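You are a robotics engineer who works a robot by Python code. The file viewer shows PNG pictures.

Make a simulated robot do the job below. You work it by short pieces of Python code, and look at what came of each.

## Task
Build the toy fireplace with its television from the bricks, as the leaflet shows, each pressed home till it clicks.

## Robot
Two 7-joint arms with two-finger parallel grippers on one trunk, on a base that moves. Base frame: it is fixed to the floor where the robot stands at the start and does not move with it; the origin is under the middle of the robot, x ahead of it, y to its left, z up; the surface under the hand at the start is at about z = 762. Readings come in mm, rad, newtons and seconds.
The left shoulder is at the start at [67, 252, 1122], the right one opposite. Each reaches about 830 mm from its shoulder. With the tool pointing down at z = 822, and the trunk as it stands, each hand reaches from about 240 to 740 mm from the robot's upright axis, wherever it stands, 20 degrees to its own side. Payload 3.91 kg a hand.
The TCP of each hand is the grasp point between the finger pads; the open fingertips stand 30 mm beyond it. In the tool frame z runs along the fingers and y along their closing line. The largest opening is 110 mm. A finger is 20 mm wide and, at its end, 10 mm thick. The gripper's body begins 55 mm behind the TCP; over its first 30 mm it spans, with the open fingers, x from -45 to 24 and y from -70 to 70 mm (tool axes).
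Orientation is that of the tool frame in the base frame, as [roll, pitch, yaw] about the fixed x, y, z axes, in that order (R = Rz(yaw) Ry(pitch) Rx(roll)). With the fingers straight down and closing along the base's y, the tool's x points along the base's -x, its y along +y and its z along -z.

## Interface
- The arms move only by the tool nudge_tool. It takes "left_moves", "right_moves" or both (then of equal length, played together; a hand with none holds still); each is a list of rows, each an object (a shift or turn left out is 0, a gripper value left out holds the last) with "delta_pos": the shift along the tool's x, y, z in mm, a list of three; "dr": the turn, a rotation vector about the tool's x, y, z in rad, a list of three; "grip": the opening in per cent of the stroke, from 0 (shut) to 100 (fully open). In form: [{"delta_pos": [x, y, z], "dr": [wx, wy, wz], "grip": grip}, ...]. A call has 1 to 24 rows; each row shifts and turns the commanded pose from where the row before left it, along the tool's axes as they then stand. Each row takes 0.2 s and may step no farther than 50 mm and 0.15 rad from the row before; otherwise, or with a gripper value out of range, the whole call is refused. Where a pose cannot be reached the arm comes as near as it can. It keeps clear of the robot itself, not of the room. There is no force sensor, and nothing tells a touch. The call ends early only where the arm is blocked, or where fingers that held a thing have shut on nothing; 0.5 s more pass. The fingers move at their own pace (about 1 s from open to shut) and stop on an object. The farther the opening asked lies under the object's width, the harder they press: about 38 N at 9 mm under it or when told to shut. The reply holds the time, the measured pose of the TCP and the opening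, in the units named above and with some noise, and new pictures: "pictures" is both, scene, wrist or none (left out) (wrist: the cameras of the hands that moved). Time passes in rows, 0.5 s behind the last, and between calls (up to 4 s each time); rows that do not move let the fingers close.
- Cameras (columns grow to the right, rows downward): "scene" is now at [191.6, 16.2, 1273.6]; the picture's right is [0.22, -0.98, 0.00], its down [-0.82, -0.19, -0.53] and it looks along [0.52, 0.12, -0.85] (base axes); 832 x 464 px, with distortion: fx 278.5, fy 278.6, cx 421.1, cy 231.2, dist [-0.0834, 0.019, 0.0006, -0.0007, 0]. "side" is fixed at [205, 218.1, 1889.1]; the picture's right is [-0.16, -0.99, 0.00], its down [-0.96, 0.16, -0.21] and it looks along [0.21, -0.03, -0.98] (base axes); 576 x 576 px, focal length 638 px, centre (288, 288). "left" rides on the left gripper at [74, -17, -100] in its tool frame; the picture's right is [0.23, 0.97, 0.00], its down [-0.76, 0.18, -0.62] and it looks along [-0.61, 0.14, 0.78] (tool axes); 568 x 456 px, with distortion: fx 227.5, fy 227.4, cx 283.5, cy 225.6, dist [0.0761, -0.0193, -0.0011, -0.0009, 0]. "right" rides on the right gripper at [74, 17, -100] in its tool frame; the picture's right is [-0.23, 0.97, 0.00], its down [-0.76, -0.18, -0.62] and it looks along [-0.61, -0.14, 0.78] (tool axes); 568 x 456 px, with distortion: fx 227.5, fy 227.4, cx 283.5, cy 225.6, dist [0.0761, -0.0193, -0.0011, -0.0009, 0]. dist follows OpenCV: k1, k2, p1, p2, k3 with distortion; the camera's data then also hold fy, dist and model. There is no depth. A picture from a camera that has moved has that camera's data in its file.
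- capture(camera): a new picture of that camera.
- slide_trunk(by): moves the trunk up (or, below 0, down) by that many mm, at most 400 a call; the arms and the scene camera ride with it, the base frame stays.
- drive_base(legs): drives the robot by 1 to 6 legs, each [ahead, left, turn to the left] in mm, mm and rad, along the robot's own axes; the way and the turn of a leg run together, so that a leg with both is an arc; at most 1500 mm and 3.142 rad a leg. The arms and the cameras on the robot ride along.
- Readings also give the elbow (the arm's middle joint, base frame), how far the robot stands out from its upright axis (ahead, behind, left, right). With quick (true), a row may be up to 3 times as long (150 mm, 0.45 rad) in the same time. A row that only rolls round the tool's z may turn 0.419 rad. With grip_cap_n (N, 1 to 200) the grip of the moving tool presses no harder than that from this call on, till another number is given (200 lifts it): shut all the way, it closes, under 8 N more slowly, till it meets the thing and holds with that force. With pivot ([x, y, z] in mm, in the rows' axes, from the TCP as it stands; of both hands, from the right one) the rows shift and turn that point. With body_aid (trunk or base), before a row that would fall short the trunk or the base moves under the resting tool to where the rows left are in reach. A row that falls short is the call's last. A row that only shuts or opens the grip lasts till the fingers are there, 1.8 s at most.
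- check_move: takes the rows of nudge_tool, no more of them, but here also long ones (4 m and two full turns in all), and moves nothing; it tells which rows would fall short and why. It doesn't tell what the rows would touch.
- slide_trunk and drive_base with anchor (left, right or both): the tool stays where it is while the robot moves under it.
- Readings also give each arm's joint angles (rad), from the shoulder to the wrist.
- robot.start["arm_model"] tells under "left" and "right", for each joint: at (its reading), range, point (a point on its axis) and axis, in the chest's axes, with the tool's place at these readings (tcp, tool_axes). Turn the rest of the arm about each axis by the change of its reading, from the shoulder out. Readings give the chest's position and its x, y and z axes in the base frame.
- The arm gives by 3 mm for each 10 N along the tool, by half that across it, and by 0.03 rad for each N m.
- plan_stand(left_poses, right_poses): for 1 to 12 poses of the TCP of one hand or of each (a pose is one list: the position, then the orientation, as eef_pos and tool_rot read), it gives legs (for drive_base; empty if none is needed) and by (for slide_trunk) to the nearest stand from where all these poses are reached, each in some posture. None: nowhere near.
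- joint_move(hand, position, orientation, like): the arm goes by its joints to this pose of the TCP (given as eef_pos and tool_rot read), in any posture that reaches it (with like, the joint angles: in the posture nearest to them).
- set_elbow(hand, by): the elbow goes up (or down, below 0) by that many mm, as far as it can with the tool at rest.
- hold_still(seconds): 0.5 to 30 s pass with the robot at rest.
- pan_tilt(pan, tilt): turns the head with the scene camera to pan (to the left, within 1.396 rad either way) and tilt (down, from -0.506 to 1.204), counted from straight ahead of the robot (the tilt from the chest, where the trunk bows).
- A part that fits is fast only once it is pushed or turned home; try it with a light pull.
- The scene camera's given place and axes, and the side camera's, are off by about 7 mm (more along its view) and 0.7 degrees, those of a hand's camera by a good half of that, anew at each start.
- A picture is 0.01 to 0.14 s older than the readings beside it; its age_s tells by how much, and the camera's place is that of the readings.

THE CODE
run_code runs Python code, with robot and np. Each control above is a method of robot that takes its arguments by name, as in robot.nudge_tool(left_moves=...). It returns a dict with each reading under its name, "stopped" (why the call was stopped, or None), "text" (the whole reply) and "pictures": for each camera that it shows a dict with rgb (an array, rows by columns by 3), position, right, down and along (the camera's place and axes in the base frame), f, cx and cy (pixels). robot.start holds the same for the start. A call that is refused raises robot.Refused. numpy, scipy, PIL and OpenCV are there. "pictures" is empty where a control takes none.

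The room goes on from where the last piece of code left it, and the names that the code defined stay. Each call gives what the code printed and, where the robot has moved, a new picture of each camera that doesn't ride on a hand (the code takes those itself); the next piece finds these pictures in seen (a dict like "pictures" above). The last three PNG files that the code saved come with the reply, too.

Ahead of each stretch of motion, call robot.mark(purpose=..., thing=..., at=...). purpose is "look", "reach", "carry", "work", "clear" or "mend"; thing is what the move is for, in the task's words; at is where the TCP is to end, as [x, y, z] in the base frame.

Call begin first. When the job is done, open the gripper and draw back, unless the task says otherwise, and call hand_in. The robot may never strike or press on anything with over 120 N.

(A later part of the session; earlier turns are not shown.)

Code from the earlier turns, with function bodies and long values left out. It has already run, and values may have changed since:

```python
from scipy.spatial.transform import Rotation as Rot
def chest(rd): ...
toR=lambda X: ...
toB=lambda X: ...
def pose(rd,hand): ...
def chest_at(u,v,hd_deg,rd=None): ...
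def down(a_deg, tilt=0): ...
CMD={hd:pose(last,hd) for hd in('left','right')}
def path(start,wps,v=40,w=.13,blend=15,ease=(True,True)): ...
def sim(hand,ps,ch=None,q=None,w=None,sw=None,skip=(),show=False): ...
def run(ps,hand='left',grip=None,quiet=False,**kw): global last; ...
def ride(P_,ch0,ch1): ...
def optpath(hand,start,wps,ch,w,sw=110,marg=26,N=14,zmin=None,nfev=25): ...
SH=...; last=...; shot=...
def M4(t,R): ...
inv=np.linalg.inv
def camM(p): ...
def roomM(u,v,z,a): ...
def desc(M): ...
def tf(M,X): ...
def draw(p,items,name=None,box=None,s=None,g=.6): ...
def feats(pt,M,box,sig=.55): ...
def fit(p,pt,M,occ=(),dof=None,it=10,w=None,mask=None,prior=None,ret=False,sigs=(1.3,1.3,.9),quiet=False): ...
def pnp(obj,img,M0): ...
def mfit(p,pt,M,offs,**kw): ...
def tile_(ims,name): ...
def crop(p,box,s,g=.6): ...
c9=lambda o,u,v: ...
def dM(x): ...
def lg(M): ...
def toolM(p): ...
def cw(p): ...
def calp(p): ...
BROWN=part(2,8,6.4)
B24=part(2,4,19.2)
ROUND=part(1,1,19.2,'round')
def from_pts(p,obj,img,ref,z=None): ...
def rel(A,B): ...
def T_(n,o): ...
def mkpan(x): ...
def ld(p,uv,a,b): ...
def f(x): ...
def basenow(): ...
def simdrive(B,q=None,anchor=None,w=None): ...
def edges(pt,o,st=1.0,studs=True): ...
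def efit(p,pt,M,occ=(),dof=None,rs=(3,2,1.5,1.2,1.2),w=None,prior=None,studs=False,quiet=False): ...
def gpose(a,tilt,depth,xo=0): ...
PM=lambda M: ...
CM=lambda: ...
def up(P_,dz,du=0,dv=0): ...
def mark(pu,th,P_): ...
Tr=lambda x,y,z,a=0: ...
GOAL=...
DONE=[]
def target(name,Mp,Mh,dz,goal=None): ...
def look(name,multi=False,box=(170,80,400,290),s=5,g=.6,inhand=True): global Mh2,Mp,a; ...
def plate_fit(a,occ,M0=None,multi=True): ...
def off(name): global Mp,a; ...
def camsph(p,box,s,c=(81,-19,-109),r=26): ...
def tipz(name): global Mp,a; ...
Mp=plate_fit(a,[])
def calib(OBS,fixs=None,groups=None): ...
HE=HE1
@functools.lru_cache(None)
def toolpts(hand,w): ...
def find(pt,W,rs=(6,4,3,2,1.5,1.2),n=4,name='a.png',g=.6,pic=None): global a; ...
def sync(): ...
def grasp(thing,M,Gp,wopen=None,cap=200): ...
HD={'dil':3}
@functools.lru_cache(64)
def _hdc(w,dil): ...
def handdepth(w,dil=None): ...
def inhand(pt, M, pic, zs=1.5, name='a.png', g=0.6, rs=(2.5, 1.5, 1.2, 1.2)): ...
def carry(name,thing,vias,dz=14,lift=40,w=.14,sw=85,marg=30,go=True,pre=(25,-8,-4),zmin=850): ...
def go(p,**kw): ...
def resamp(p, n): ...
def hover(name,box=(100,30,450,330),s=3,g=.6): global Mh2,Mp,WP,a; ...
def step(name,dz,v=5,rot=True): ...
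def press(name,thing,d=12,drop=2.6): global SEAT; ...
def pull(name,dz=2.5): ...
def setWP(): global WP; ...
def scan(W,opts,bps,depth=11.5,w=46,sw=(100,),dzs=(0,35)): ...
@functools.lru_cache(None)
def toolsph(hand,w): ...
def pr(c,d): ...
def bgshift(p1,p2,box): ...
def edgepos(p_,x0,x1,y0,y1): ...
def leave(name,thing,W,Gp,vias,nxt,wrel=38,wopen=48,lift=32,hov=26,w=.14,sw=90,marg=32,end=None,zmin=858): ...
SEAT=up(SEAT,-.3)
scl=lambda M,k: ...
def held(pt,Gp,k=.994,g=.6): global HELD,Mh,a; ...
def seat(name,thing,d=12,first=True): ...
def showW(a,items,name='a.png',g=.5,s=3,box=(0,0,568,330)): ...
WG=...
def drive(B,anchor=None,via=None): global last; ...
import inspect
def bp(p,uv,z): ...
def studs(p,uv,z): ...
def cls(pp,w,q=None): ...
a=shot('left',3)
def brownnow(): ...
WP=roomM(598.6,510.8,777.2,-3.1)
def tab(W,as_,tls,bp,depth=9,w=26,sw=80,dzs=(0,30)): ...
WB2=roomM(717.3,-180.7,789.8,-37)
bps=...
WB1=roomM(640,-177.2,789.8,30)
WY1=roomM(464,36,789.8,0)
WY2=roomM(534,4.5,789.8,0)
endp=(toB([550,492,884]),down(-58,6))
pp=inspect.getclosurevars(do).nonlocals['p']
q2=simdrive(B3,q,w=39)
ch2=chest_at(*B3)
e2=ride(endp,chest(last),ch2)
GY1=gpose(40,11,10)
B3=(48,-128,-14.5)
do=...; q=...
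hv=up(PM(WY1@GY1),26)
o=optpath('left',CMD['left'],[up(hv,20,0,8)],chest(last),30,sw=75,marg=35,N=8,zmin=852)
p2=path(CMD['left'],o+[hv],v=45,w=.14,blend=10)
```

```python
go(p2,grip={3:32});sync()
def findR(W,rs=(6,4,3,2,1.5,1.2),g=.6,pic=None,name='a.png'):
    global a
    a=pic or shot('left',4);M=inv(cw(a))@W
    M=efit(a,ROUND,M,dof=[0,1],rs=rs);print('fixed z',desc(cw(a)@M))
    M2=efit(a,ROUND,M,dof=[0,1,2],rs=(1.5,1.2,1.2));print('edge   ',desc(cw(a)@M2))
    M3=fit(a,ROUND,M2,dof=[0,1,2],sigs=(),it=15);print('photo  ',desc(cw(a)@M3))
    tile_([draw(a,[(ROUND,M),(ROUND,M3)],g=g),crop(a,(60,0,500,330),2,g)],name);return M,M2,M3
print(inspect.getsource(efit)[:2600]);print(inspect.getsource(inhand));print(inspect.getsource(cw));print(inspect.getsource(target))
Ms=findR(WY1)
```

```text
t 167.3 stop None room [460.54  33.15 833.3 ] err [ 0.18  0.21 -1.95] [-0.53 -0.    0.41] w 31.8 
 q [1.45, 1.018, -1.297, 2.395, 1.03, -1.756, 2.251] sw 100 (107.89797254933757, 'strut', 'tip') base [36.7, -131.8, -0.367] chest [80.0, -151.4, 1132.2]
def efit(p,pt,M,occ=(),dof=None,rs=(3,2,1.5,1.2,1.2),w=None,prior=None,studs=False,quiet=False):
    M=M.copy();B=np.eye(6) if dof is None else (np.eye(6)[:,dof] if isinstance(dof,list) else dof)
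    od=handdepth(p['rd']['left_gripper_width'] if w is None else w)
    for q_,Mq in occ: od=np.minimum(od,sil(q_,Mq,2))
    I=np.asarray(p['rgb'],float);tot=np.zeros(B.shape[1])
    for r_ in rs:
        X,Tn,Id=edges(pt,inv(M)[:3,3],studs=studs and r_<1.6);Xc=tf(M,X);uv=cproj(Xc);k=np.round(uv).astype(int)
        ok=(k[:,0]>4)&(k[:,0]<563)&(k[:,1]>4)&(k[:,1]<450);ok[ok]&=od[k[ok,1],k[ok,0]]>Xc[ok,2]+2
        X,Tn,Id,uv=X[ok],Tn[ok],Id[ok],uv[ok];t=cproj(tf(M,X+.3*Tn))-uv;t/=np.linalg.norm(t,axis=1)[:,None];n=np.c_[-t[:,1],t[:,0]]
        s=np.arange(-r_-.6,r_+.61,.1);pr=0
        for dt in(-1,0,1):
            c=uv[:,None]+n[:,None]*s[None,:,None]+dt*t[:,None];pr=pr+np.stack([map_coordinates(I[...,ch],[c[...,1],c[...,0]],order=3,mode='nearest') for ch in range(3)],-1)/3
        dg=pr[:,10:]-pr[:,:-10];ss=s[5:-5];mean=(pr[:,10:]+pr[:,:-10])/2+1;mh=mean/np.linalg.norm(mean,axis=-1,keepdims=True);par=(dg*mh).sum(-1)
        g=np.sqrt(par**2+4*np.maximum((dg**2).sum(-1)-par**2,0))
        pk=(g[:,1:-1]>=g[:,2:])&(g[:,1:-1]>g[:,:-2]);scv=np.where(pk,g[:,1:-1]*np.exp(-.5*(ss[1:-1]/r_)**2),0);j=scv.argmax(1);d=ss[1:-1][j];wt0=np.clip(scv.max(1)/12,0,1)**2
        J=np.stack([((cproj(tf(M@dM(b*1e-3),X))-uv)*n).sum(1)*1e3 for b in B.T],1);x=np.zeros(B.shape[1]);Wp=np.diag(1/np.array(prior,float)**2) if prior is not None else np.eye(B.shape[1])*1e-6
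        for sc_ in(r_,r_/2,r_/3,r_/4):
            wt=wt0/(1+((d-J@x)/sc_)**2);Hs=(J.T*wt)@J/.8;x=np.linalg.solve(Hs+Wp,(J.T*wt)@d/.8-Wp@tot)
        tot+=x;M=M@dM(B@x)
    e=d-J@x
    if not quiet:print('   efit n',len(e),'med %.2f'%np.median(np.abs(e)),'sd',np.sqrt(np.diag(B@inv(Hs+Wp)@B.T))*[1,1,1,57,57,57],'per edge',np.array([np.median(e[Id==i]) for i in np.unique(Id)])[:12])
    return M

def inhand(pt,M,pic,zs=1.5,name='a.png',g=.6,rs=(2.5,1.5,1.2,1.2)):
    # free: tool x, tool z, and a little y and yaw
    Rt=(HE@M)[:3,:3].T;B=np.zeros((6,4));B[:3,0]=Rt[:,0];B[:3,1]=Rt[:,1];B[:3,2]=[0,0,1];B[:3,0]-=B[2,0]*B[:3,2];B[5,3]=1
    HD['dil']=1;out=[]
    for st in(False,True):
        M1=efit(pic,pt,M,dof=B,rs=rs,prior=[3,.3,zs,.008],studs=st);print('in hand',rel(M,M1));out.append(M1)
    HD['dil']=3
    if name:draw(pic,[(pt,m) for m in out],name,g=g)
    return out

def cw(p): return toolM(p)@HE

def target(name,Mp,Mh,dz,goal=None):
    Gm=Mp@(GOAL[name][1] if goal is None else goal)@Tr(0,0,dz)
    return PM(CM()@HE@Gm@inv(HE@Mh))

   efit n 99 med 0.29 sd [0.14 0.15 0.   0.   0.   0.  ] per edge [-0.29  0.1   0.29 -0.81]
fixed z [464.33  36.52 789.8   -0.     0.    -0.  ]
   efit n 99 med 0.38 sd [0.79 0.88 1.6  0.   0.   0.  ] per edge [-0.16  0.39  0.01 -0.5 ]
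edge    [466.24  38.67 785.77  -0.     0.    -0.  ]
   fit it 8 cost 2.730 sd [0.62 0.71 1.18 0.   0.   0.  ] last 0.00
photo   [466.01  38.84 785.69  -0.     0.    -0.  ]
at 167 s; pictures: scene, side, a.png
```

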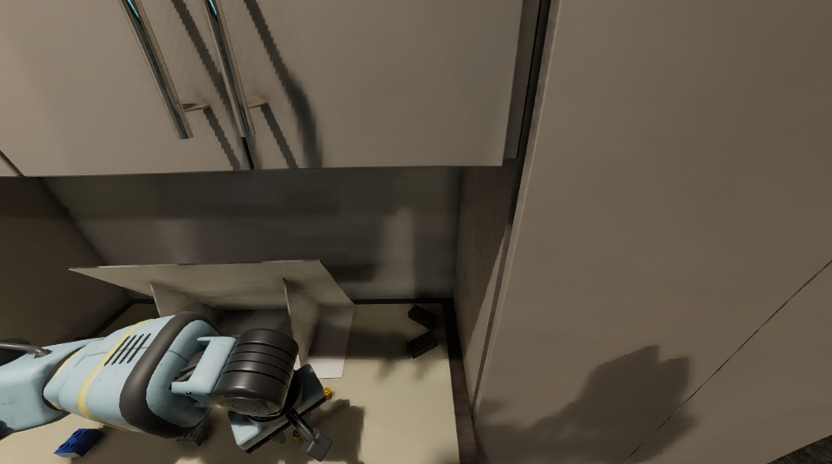

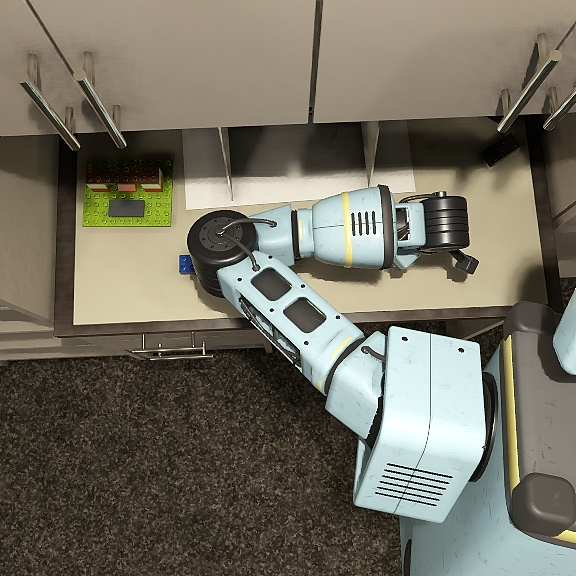

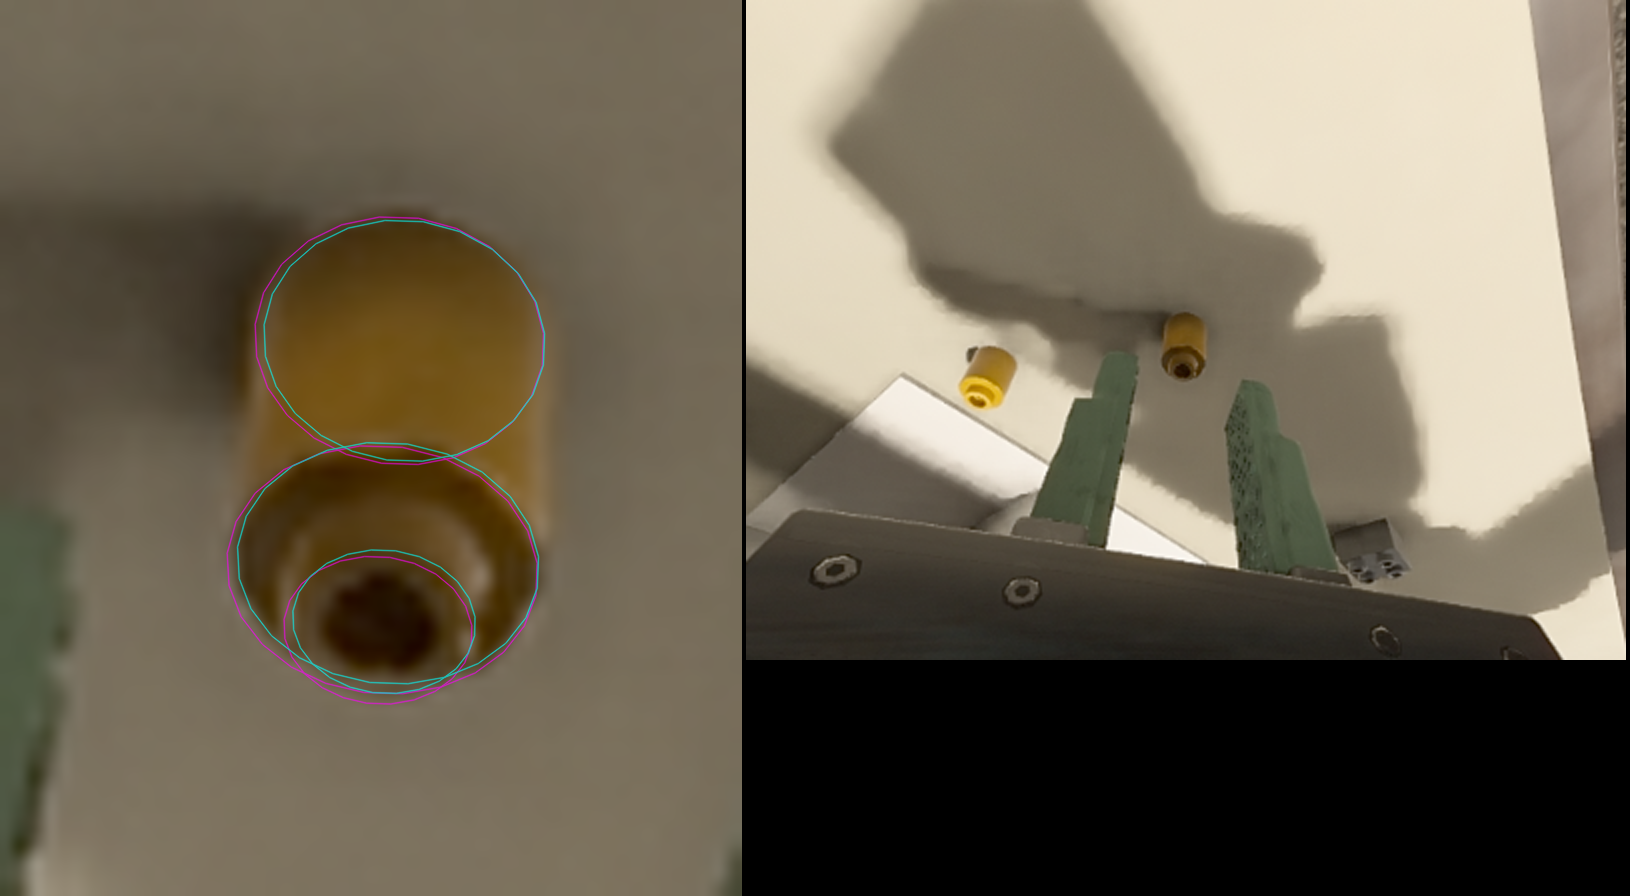

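```python
aY=a; print(aY['cap'].keys())
My=findR(WY2,pic=aY,name='c.png');d=desc(cw(aY)@My[0]);WY2=roomM(d[0],d[1],789.8,0)
grasp('first yellow candle',Ms[0],GY1)
a=shot('left',6);aY2=a
HD['dil']=1
W=cw(aY)@Ms[0];M=efit(a,ROUND,inv(cw(a))@W,dof=[0,1],rs=(3,2,1.5,1.2),studs=True);print(desc(cw(a)@M),'vs plan',rel(inv(GY1),HE@M),'axis in tool',tf(HE@M,[[0,0,0],[0,0,-19.2]]))
M2=efit(a,ROUND,M,dof=[0,1,2],rs=(1.5,1.2),studs=True);print(desc(cw(a)@M2),tf(HE@M2,[[0,0,0],[0,0,-19.2]]))
HD['dil']=3
draw(a,[(ROUND,M),(ROUND,M2)],'a.png');
print(desc(M4(*pose(last,'left'))@HE@M))
```

```text
dict_keys(['stopped', 'text', 'taken'])
   efit n 97 med 0.22 sd [0.22 0.12 0.   0.   0.   0.  ] per edge [-0.   -0.34  0.31 -0.09]
fixed z [535.4    4.21 789.8   -0.     0.    -0.  ]
   efit n 97 med 0.10 sd [1.21 0.41 1.22 0.   0.   0.  ] per edge [ 0.1  -0.1   0.01  0.  ]
edge    [538.08   5.15 787.12  -0.     0.    -0.  ]
   fit it 4 cost 3.507 sd [0.93 0.31 0.87 0.   0.   0.  ] last 0.00
photo   [537.92   5.13 787.33  -0.     0.    -0.  ]
grasp at [462.29  32.72 808.27] [  1.75  -0.43 -25.03] [ 0.5   0.16 -0.17]
n 4 worst (95.3, 'table', 'body', 3) bad [] q [ 1.4   1.02 -1.33  2.36  0.95 -1.69  2.24] sw 99
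t 168.9 stop None room [461.91  33.51 807.9 ] err [-0.38  0.79 -0.37] [-0.62  0.35  0.02] w 14.1 
 q [1.398, 1.018, -1.318, 2.354, 0.965, -1.695, 2.236] sw 99 (96.25360692030438, 'table', 'body') base [36.7, -131.8, -0.367] chest [79.9, -151.4, 1132.2]
   efit n 84 med 0.28 sd [0.14 0.16 0.   0.   0.   0.  ] per edge [-0.22 -0.11 -0.92 -0.24 -0.2 ]
[465.02  35.9  789.8   -0.     0.    -0.  ] vs plan [-0.67 -0.74  0.4   0.24 -0.46 -0.23] axis in tool [[-0.06 -0.13 19.41]
 [ 3.43 -0.17 38.29]]
   efit n 84 med 0.21 sd [0.6  0.72 1.02 0.   0.   0.  ] per edge [-0.21  0.09 -0.9  -0.05 -0.21]
[465.54  36.52 788.87  -0.     0.    -0.  ] [[-0.68  0.01 20.48]
 [ 2.82 -0.03 39.36]]
[464.72  35.75 788.82  -0.02  -0.01  -0.06]
at 169 s; pictures: scene, side, c.png, a.png
```

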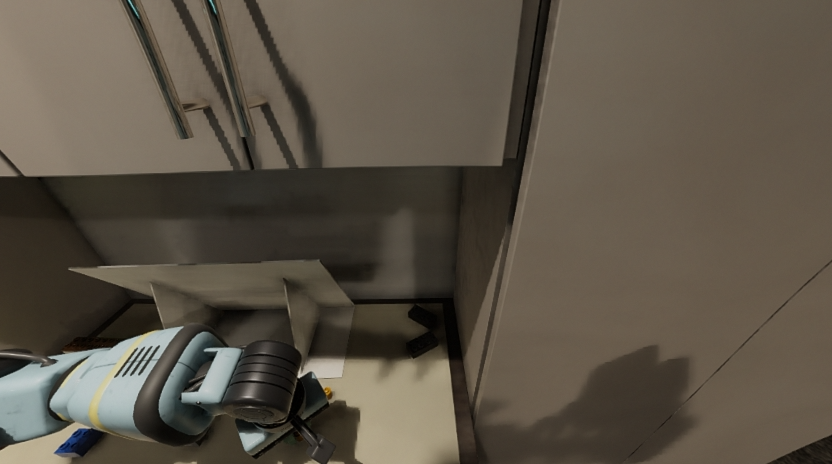

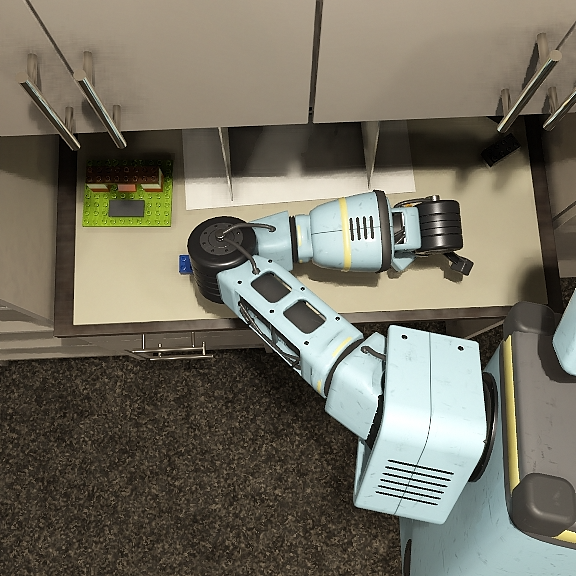

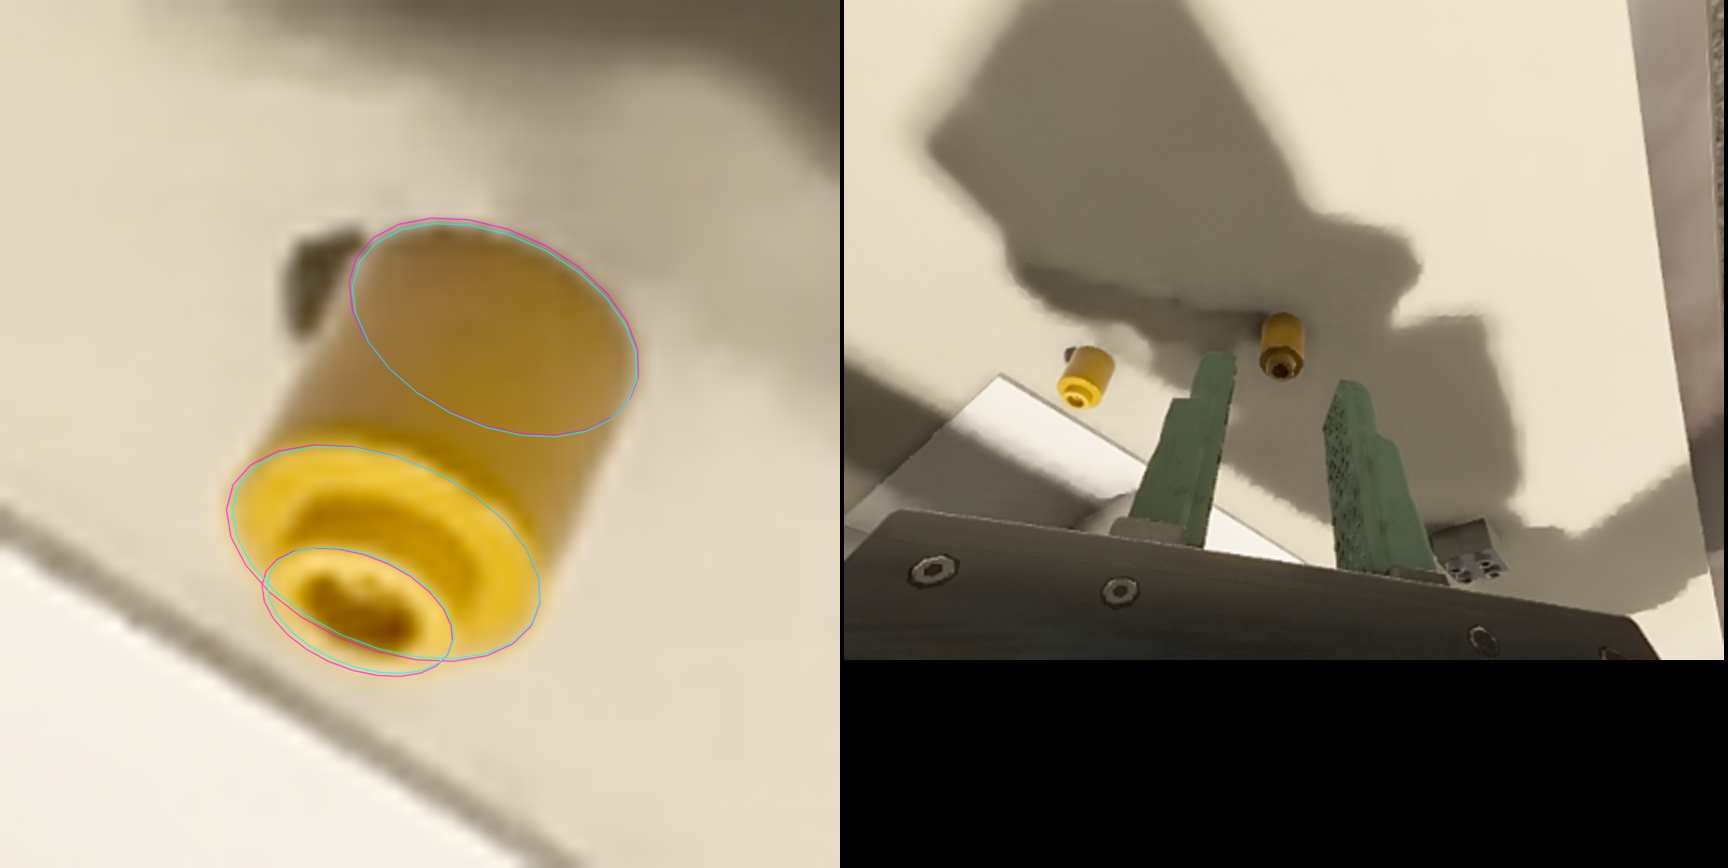

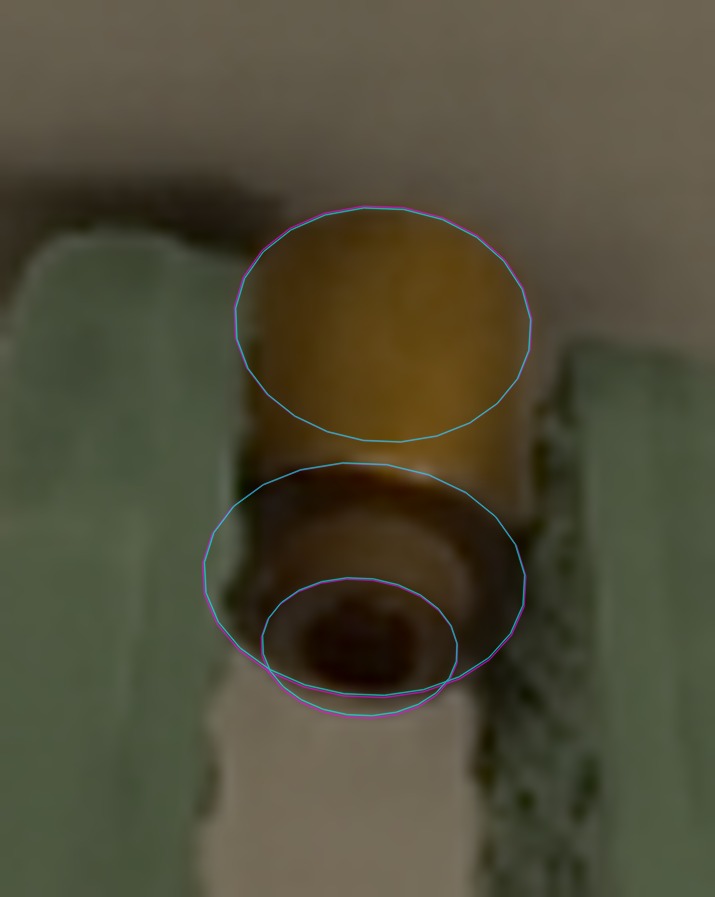

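```python
def Rz(d): return M4([0,0,0],Rot.from_euler('z',np.radians(d)).as_matrix())
Mh=M@Rz(-10);HELD=HE@Mh;sync();print(tf(inv(HELD),[[10,0,30],[-10,0,30]]))
p=carry('yL','first yellow candle',[(toB([480,250,880]),down(42,11)),(toB([520,450,890]),down(45,11))],lift=42,sw=75,marg=42,pre=(14,-14,-12),zmin=852)
cls(p,15);
```

```text
[[ -5.22  -6.02 -12.24]
 [  7.37   9.09  -8.6 ]]
n 16 worst (29.3, 'left', 'body', 15) bad [] q [ 1.47  1.49 -1.14  0.9   1.54 -1.26  0.49] sw 83
n 1 worst (29.3, 'left', 'body', 0) bad [] q [ 1.45  1.48 -1.15  0.89  1.57 -1.23  0.49] sw 81
[[462. 464. 471. 478. 485. 493. 501. 509. 517. 526. 537. 550. 566. 585. 600. 607.]
 [ 34.  43.  83. 125. 167. 209. 251. 293. 335. 376. 418. 458. 498. 536. 557. 564.]
 [825. 849. 855. 858. 861. 864. 867. 870. 872. 875. 878. 881. 884. 887. 881. 874.]]
[(109, 'strut', 'tip'), (115, 'strut', 'tip'), (109, 'panel', 'wrist'), (101, 'panel', 'wrist'), (94, 'panel', 'wrist'), (87, 'panel', 'wrist'), (81, 'panel', 'wrist'), (74, 'panel', 'wrist'), (66, 'panel', 'motor'), (56, 'panel', 'motor'), (45, 'panel', 'body'), (37, 'panel', 'body'), (44, 'panel', 'wrist'), (57, 'left', 'body'), (36, 'left', 'body'), (29, 'left', 'body')]
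at 169 s; pictures: none, as the robot has not moved
```

```python
go(p);sync();e=hover('yL',box=(60,0,500,330),g=.5)
def local(name,base='brown',pt=BROWN,show=True,box=None):
    occ=[(GOAL[name][0],Mh)]+[(GOAL[n][0],Mp@GOAL[n][1]) for n in DONE if GOAL[n][1][2,3]>GOAL[base][1][2,3]]
    M0=Mp@GOAL[base][1];Me=efit(a,pt,M0,occ=occ,dof=[0,1,5],rs=(1.5,1.2,1.2),studs=True,quiet=True);Mf=fit(a,pt,M0,occ=occ,dof=[0,1,5],sigs=(),it=10,quiet=True)
    for m in(Me,Mf):print('  via',base,rel(m@inv(GOAL[base][1])@GOAL[name][1],Mh))
    if show:draw(a,[(pt,M0),(GOAL[name][0],Mh)],'b.png',g=.5,box=box)
local('yL')
```

```text
t 172.6 stop None room [609.21 562.25 875.6 ] err [ 2.11 -1.47  1.32] [-0.57 -0.23 -0.09] w 14.1 
 q [1.497, 1.494, -1.155, 0.909, 1.527, -1.272, 0.503] sw 83 (30.432367749668856, 'left', 'body') base [36.7, -131.9, -0.367] chest [79.9, -151.4, 1131.9]
   efit n 34 med 0.10 sd [0.49 0.73 1.09 0.   0.   0.46] per edge [-0.41  0.09]
in hand [-0.31 -0.29  0.5  -0.    0.    0.  ]
   efit n 87 med 0.20 sd [0.36 0.57 0.74 0.   0.   0.46] per edge [-0.66  0.05  0.19 -0.05 -0.1 ]
in hand [ 0.05  0.09 -0.3  -0.    0.    0.  ]
   fit it 2 cost 3.025 sd [0.03 0.05 0.1  0.11 0.13 0.04] last 0.00
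plate [594.81 510.73 777.88  -0.08  -0.11  -3.24]
offset [ 2.85  0.25 16.44  0.62  0.41  0.49] [ 2.9   0.34 16.13  0.62  0.41  0.49]
  via brown [ 2.44  0.16 16.44  0.62  0.41  0.53]
  via brown [ 2.44  0.12 16.44  0.62  0.41  0.54]
at 173 s; pictures: scene, side, a.png, b.png
```

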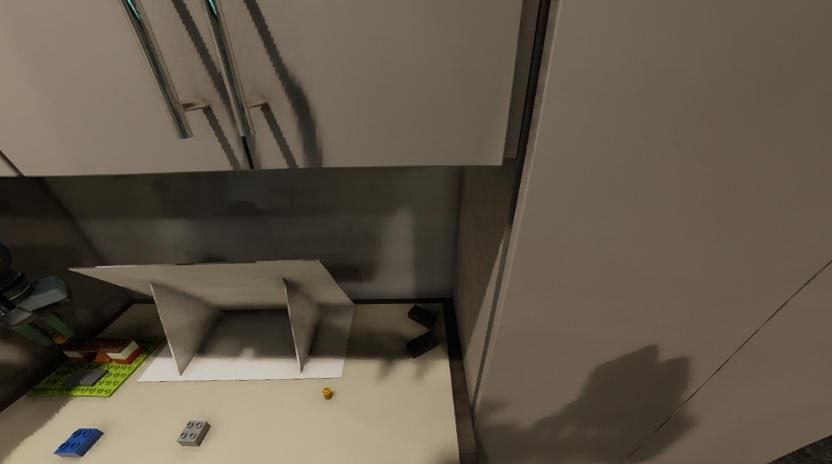

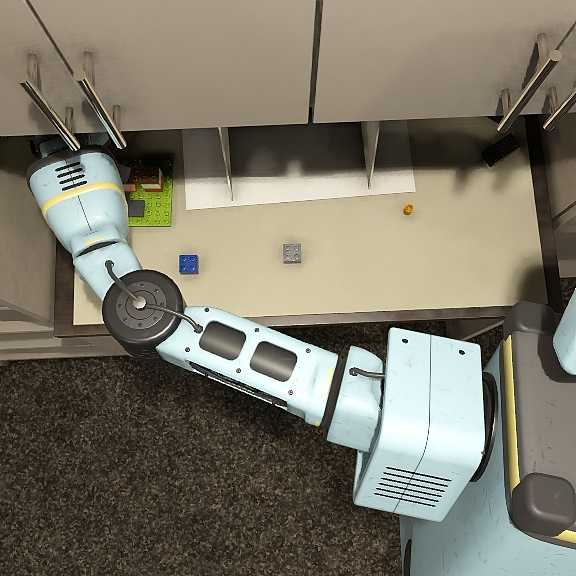

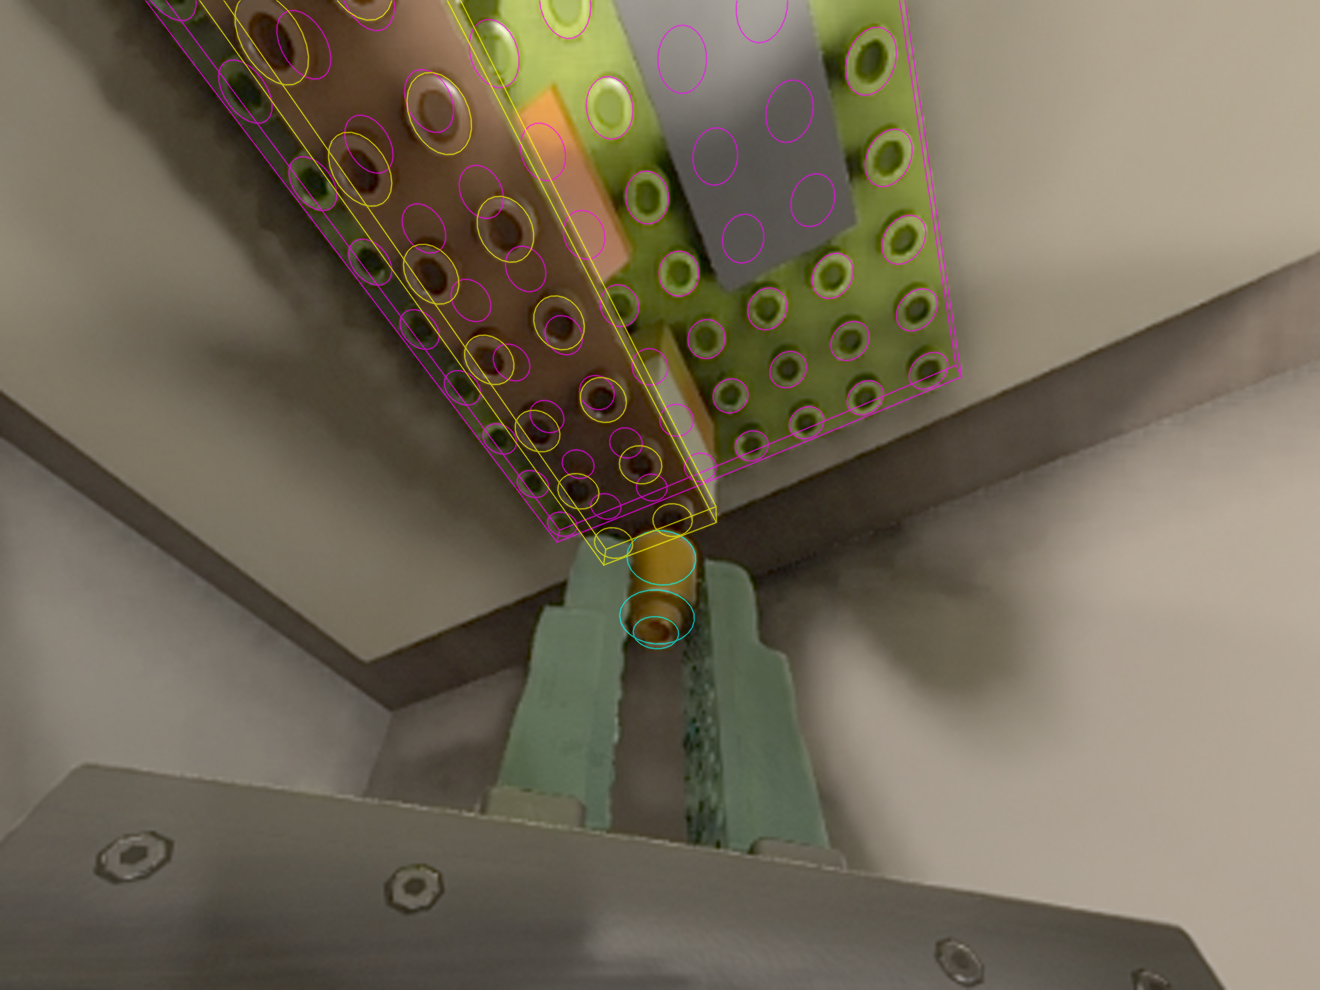

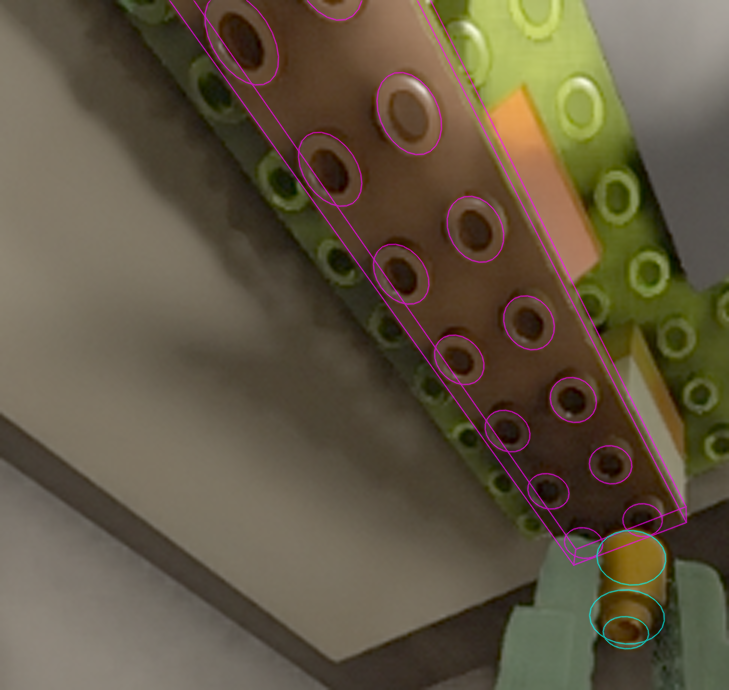

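```python
GOAL0={k:(v[0],v[1].copy()) for k,v in GOAL.items()}
for n in('brown','yL','yR','grey','black1','black2'):GOAL[n]=(GOAL0[n][0],Tr(.35,.05,0)@GOAL0[n][1])
WP=roomM(595.5,510.7,777.2,-3.2)
e=step('yL',7,v=8);e=step('yL',2.5,v=4,rot=False);local('yL',box=(220,120,340,240))
```

```text
fit it 2 cost 3.247 sd [0.04 0.06 0.11 0.12 0.14 0.05] last 0.01
plate [595.54 510.42 777.72   0.1   -0.33  -3.27]
offset [-0.07 -0.21  6.3  -0.14  0.54 -0.05] tcp [605.43 563.62 865.8 ]
   fit it 1 cost 3.256 sd [0.04 0.06 0.12 0.12 0.14 0.05] last 0.01
plate [594.2  512.15 777.16   0.1   -0.09  -3.22]
offset [-1.08  0.58  3.51 -0.08  0.41 -0.05] tcp [604.16 563.27 863.4 ]
  via brown [-1.19  0.49  3.51 -0.08  0.41 -0.03]
  via brown [-1.23  0.48  3.51 -0.08  0.41 -0.03]
at 175 s; pictures: scene, side, b.png
```

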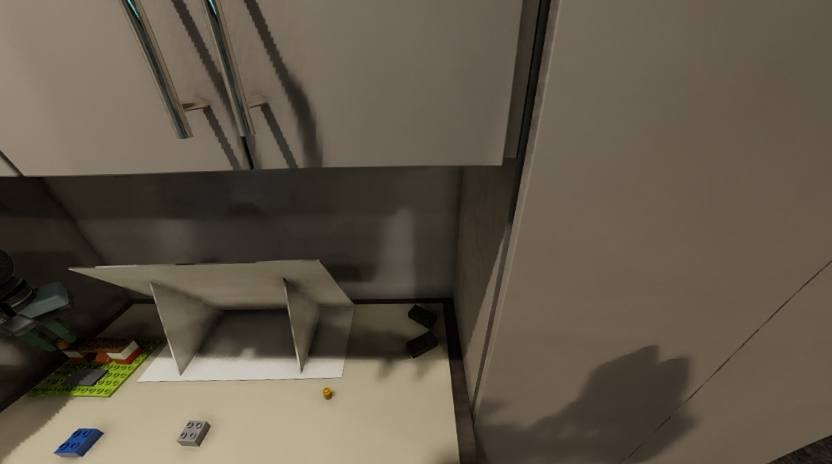

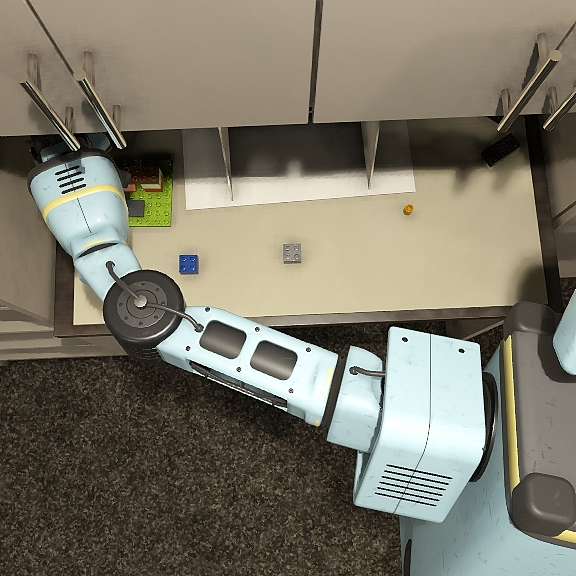

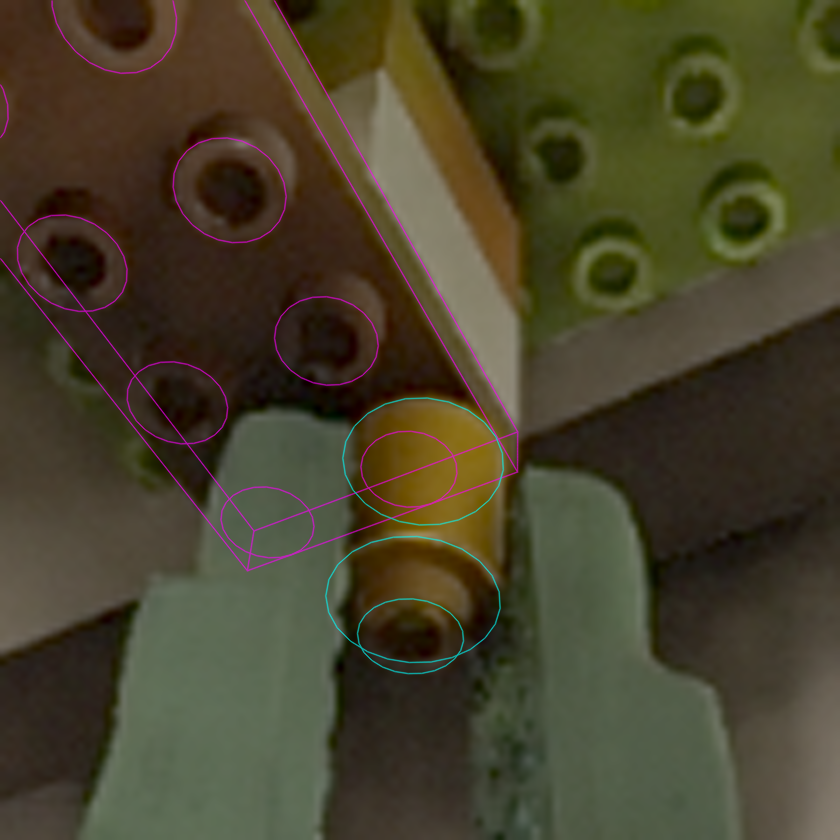

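```python
tg=(CMD['left'][0]+WP[:3,:3]@np.array([1.1,-.6,0.]),CMD['left'][1]);run([tg],quiet=True);e=off('yL');local('yL',box=(220,120,340,240))
```

```text
fit it 1 cost 3.303 sd [0.04 0.06 0.11 0.12 0.13 0.04] last 0.01
plate [594.29 512.01 777.22   0.07  -0.07  -3.24]
offset [-1.07  0.52  3.47  0.03  0.41  0.01] tcp [604.19 563.08 863.4 ]
  via brown [-1.15  0.44  3.47  0.03  0.41  0.03]
  via brown [-1.21  0.42  3.47  0.03  0.41  0.05]
at 175 s; pictures: scene, side, b.png
```

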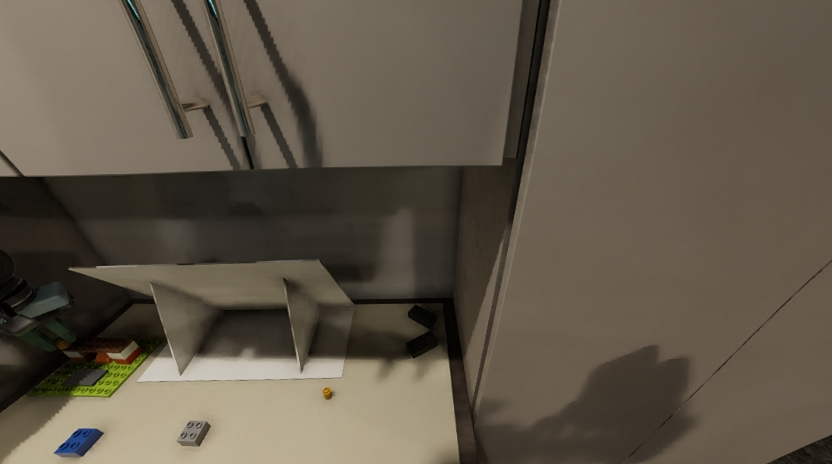

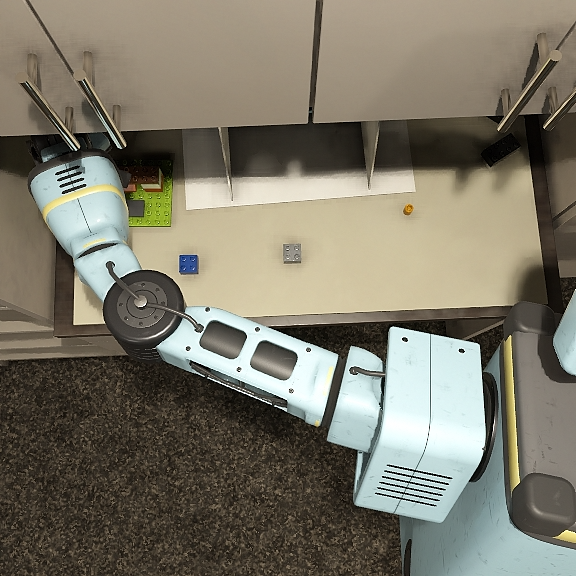

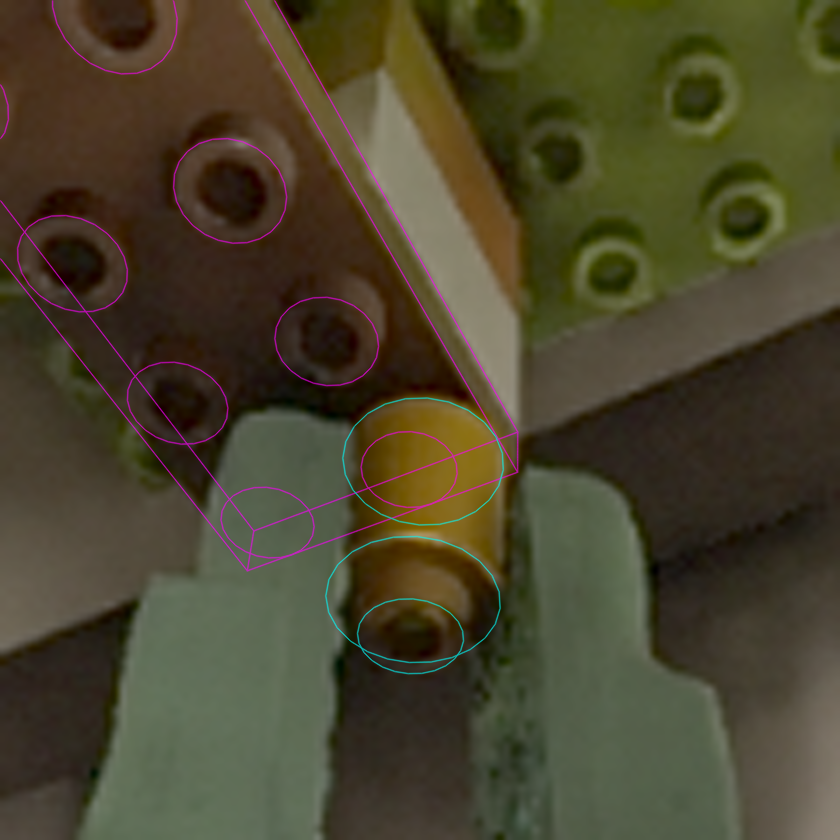

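```python
tg=(CMD['left'][0]+WP[:3,:3]@np.array([.3,.2,-.2]),CMD['left'][1]);run([up(tg,3.4),up(tg,2.2),tg],quiet=True);e=off('yL');local('yL',box=(220,120,340,240))
```

```text
fit it 1 cost 3.302 sd [0.03 0.06 0.1  0.1  0.13 0.04] last 0.01
plate [595.84 510.55 778.18  -0.03  -0.26  -3.22]
offset [ 0.57 -0.37  3.53  0.01  0.44 -0.05] tcp [606.83 564.59 862.7 ]
  via brown [ 0.43 -0.37  3.53  0.01  0.44  0.01]
  via brown [ 0.38 -0.39  3.53  0.01  0.44  0.02]
at 176 s; pictures: scene, side, b.png
```

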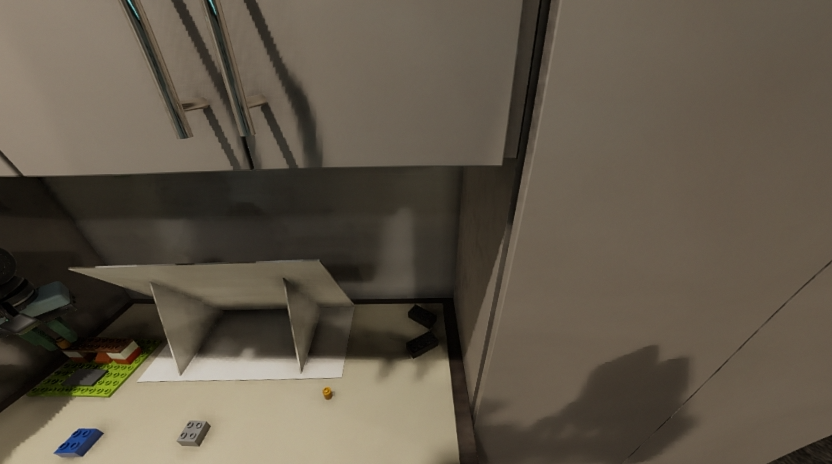

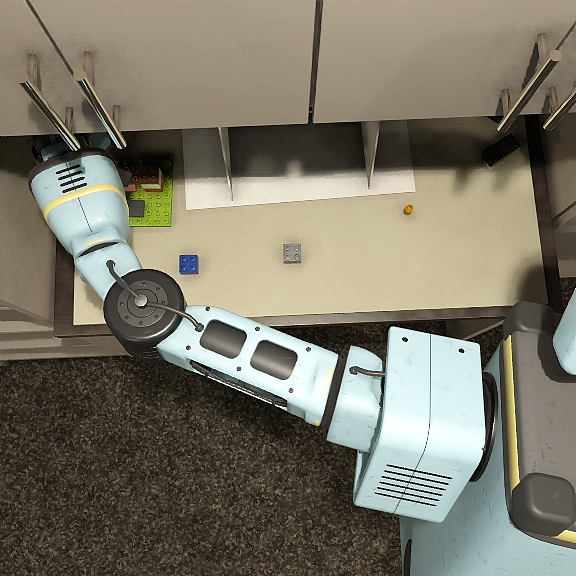

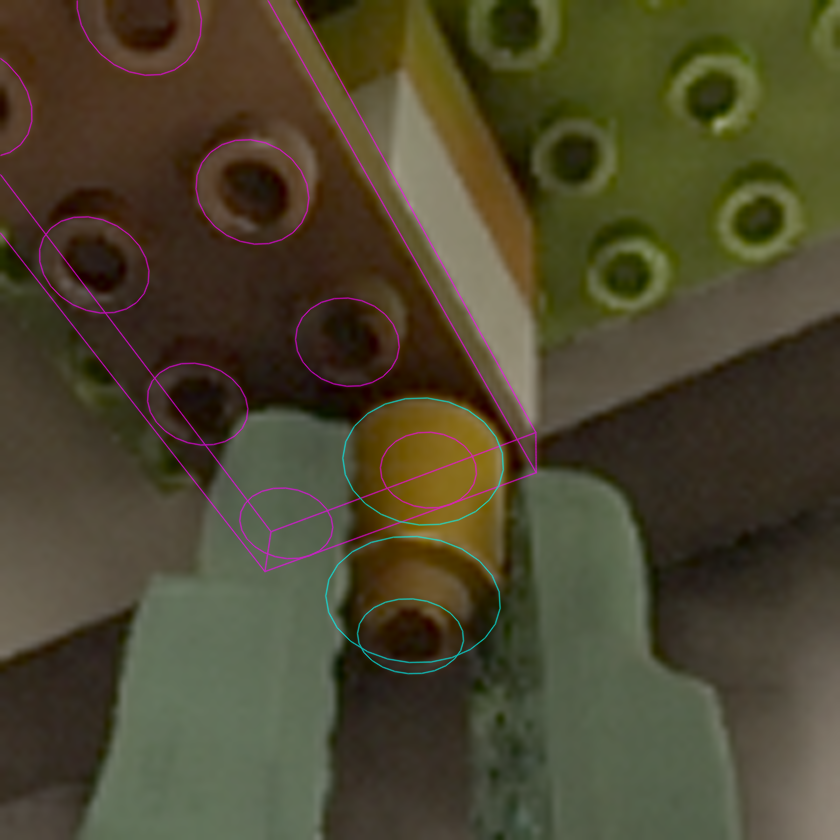

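```python
def press2(name,thing,d,drop=2.6,lat=(0,0),**kw):
    global SEAT
    SEAT=(CMD['left'][0]+WP[:3,:3]@np.array([lat[0],lat[1],-drop]),CMD['left'][1]);mark('work',thing,SEAT)
    run(path(CMD['left'],[SEAT,pr(SEAT,d)],v=4.5,blend=1,ease=(False,True)),quiet=True);return hover(name,**kw)
e=press2('yL','first yellow candle',6.5,lat=(-.3,.3),g=.5);local('yL',box=(220,120,340,240))
```

```text
efit n 34 med 0.10 sd [0.5  0.73 1.09 0.   0.   0.46] per edge [-0.29  0.09]
in hand [-0.37 -0.33  0.63 -0.    0.   -0.  ]
   efit n 83 med 0.21 sd [0.39 0.6  0.79 0.   0.   0.46] per edge [-0.39  0.02  0.01 -0.08]
in hand [-0.14 -0.06  0.1  -0.    0.    0.  ]
   fit it 1 cost 3.344 sd [0.04 0.06 0.11 0.11 0.13 0.04] last 0.01
plate [595.27 511.51 777.3    0.01  -0.15  -3.22]
offset [ 0.43 -0.11  3.43 -0.39  0.    0.09] [ 0.29 -0.17  3.53 -0.39  0.    0.09]
  via brown [ 0.34 -0.23  3.43 -0.39  0.    0.12]
  via brown [ 0.26 -0.25  3.43 -0.39  0.    0.13]
at 177 s; pictures: scene, side, a.png, b.png
```

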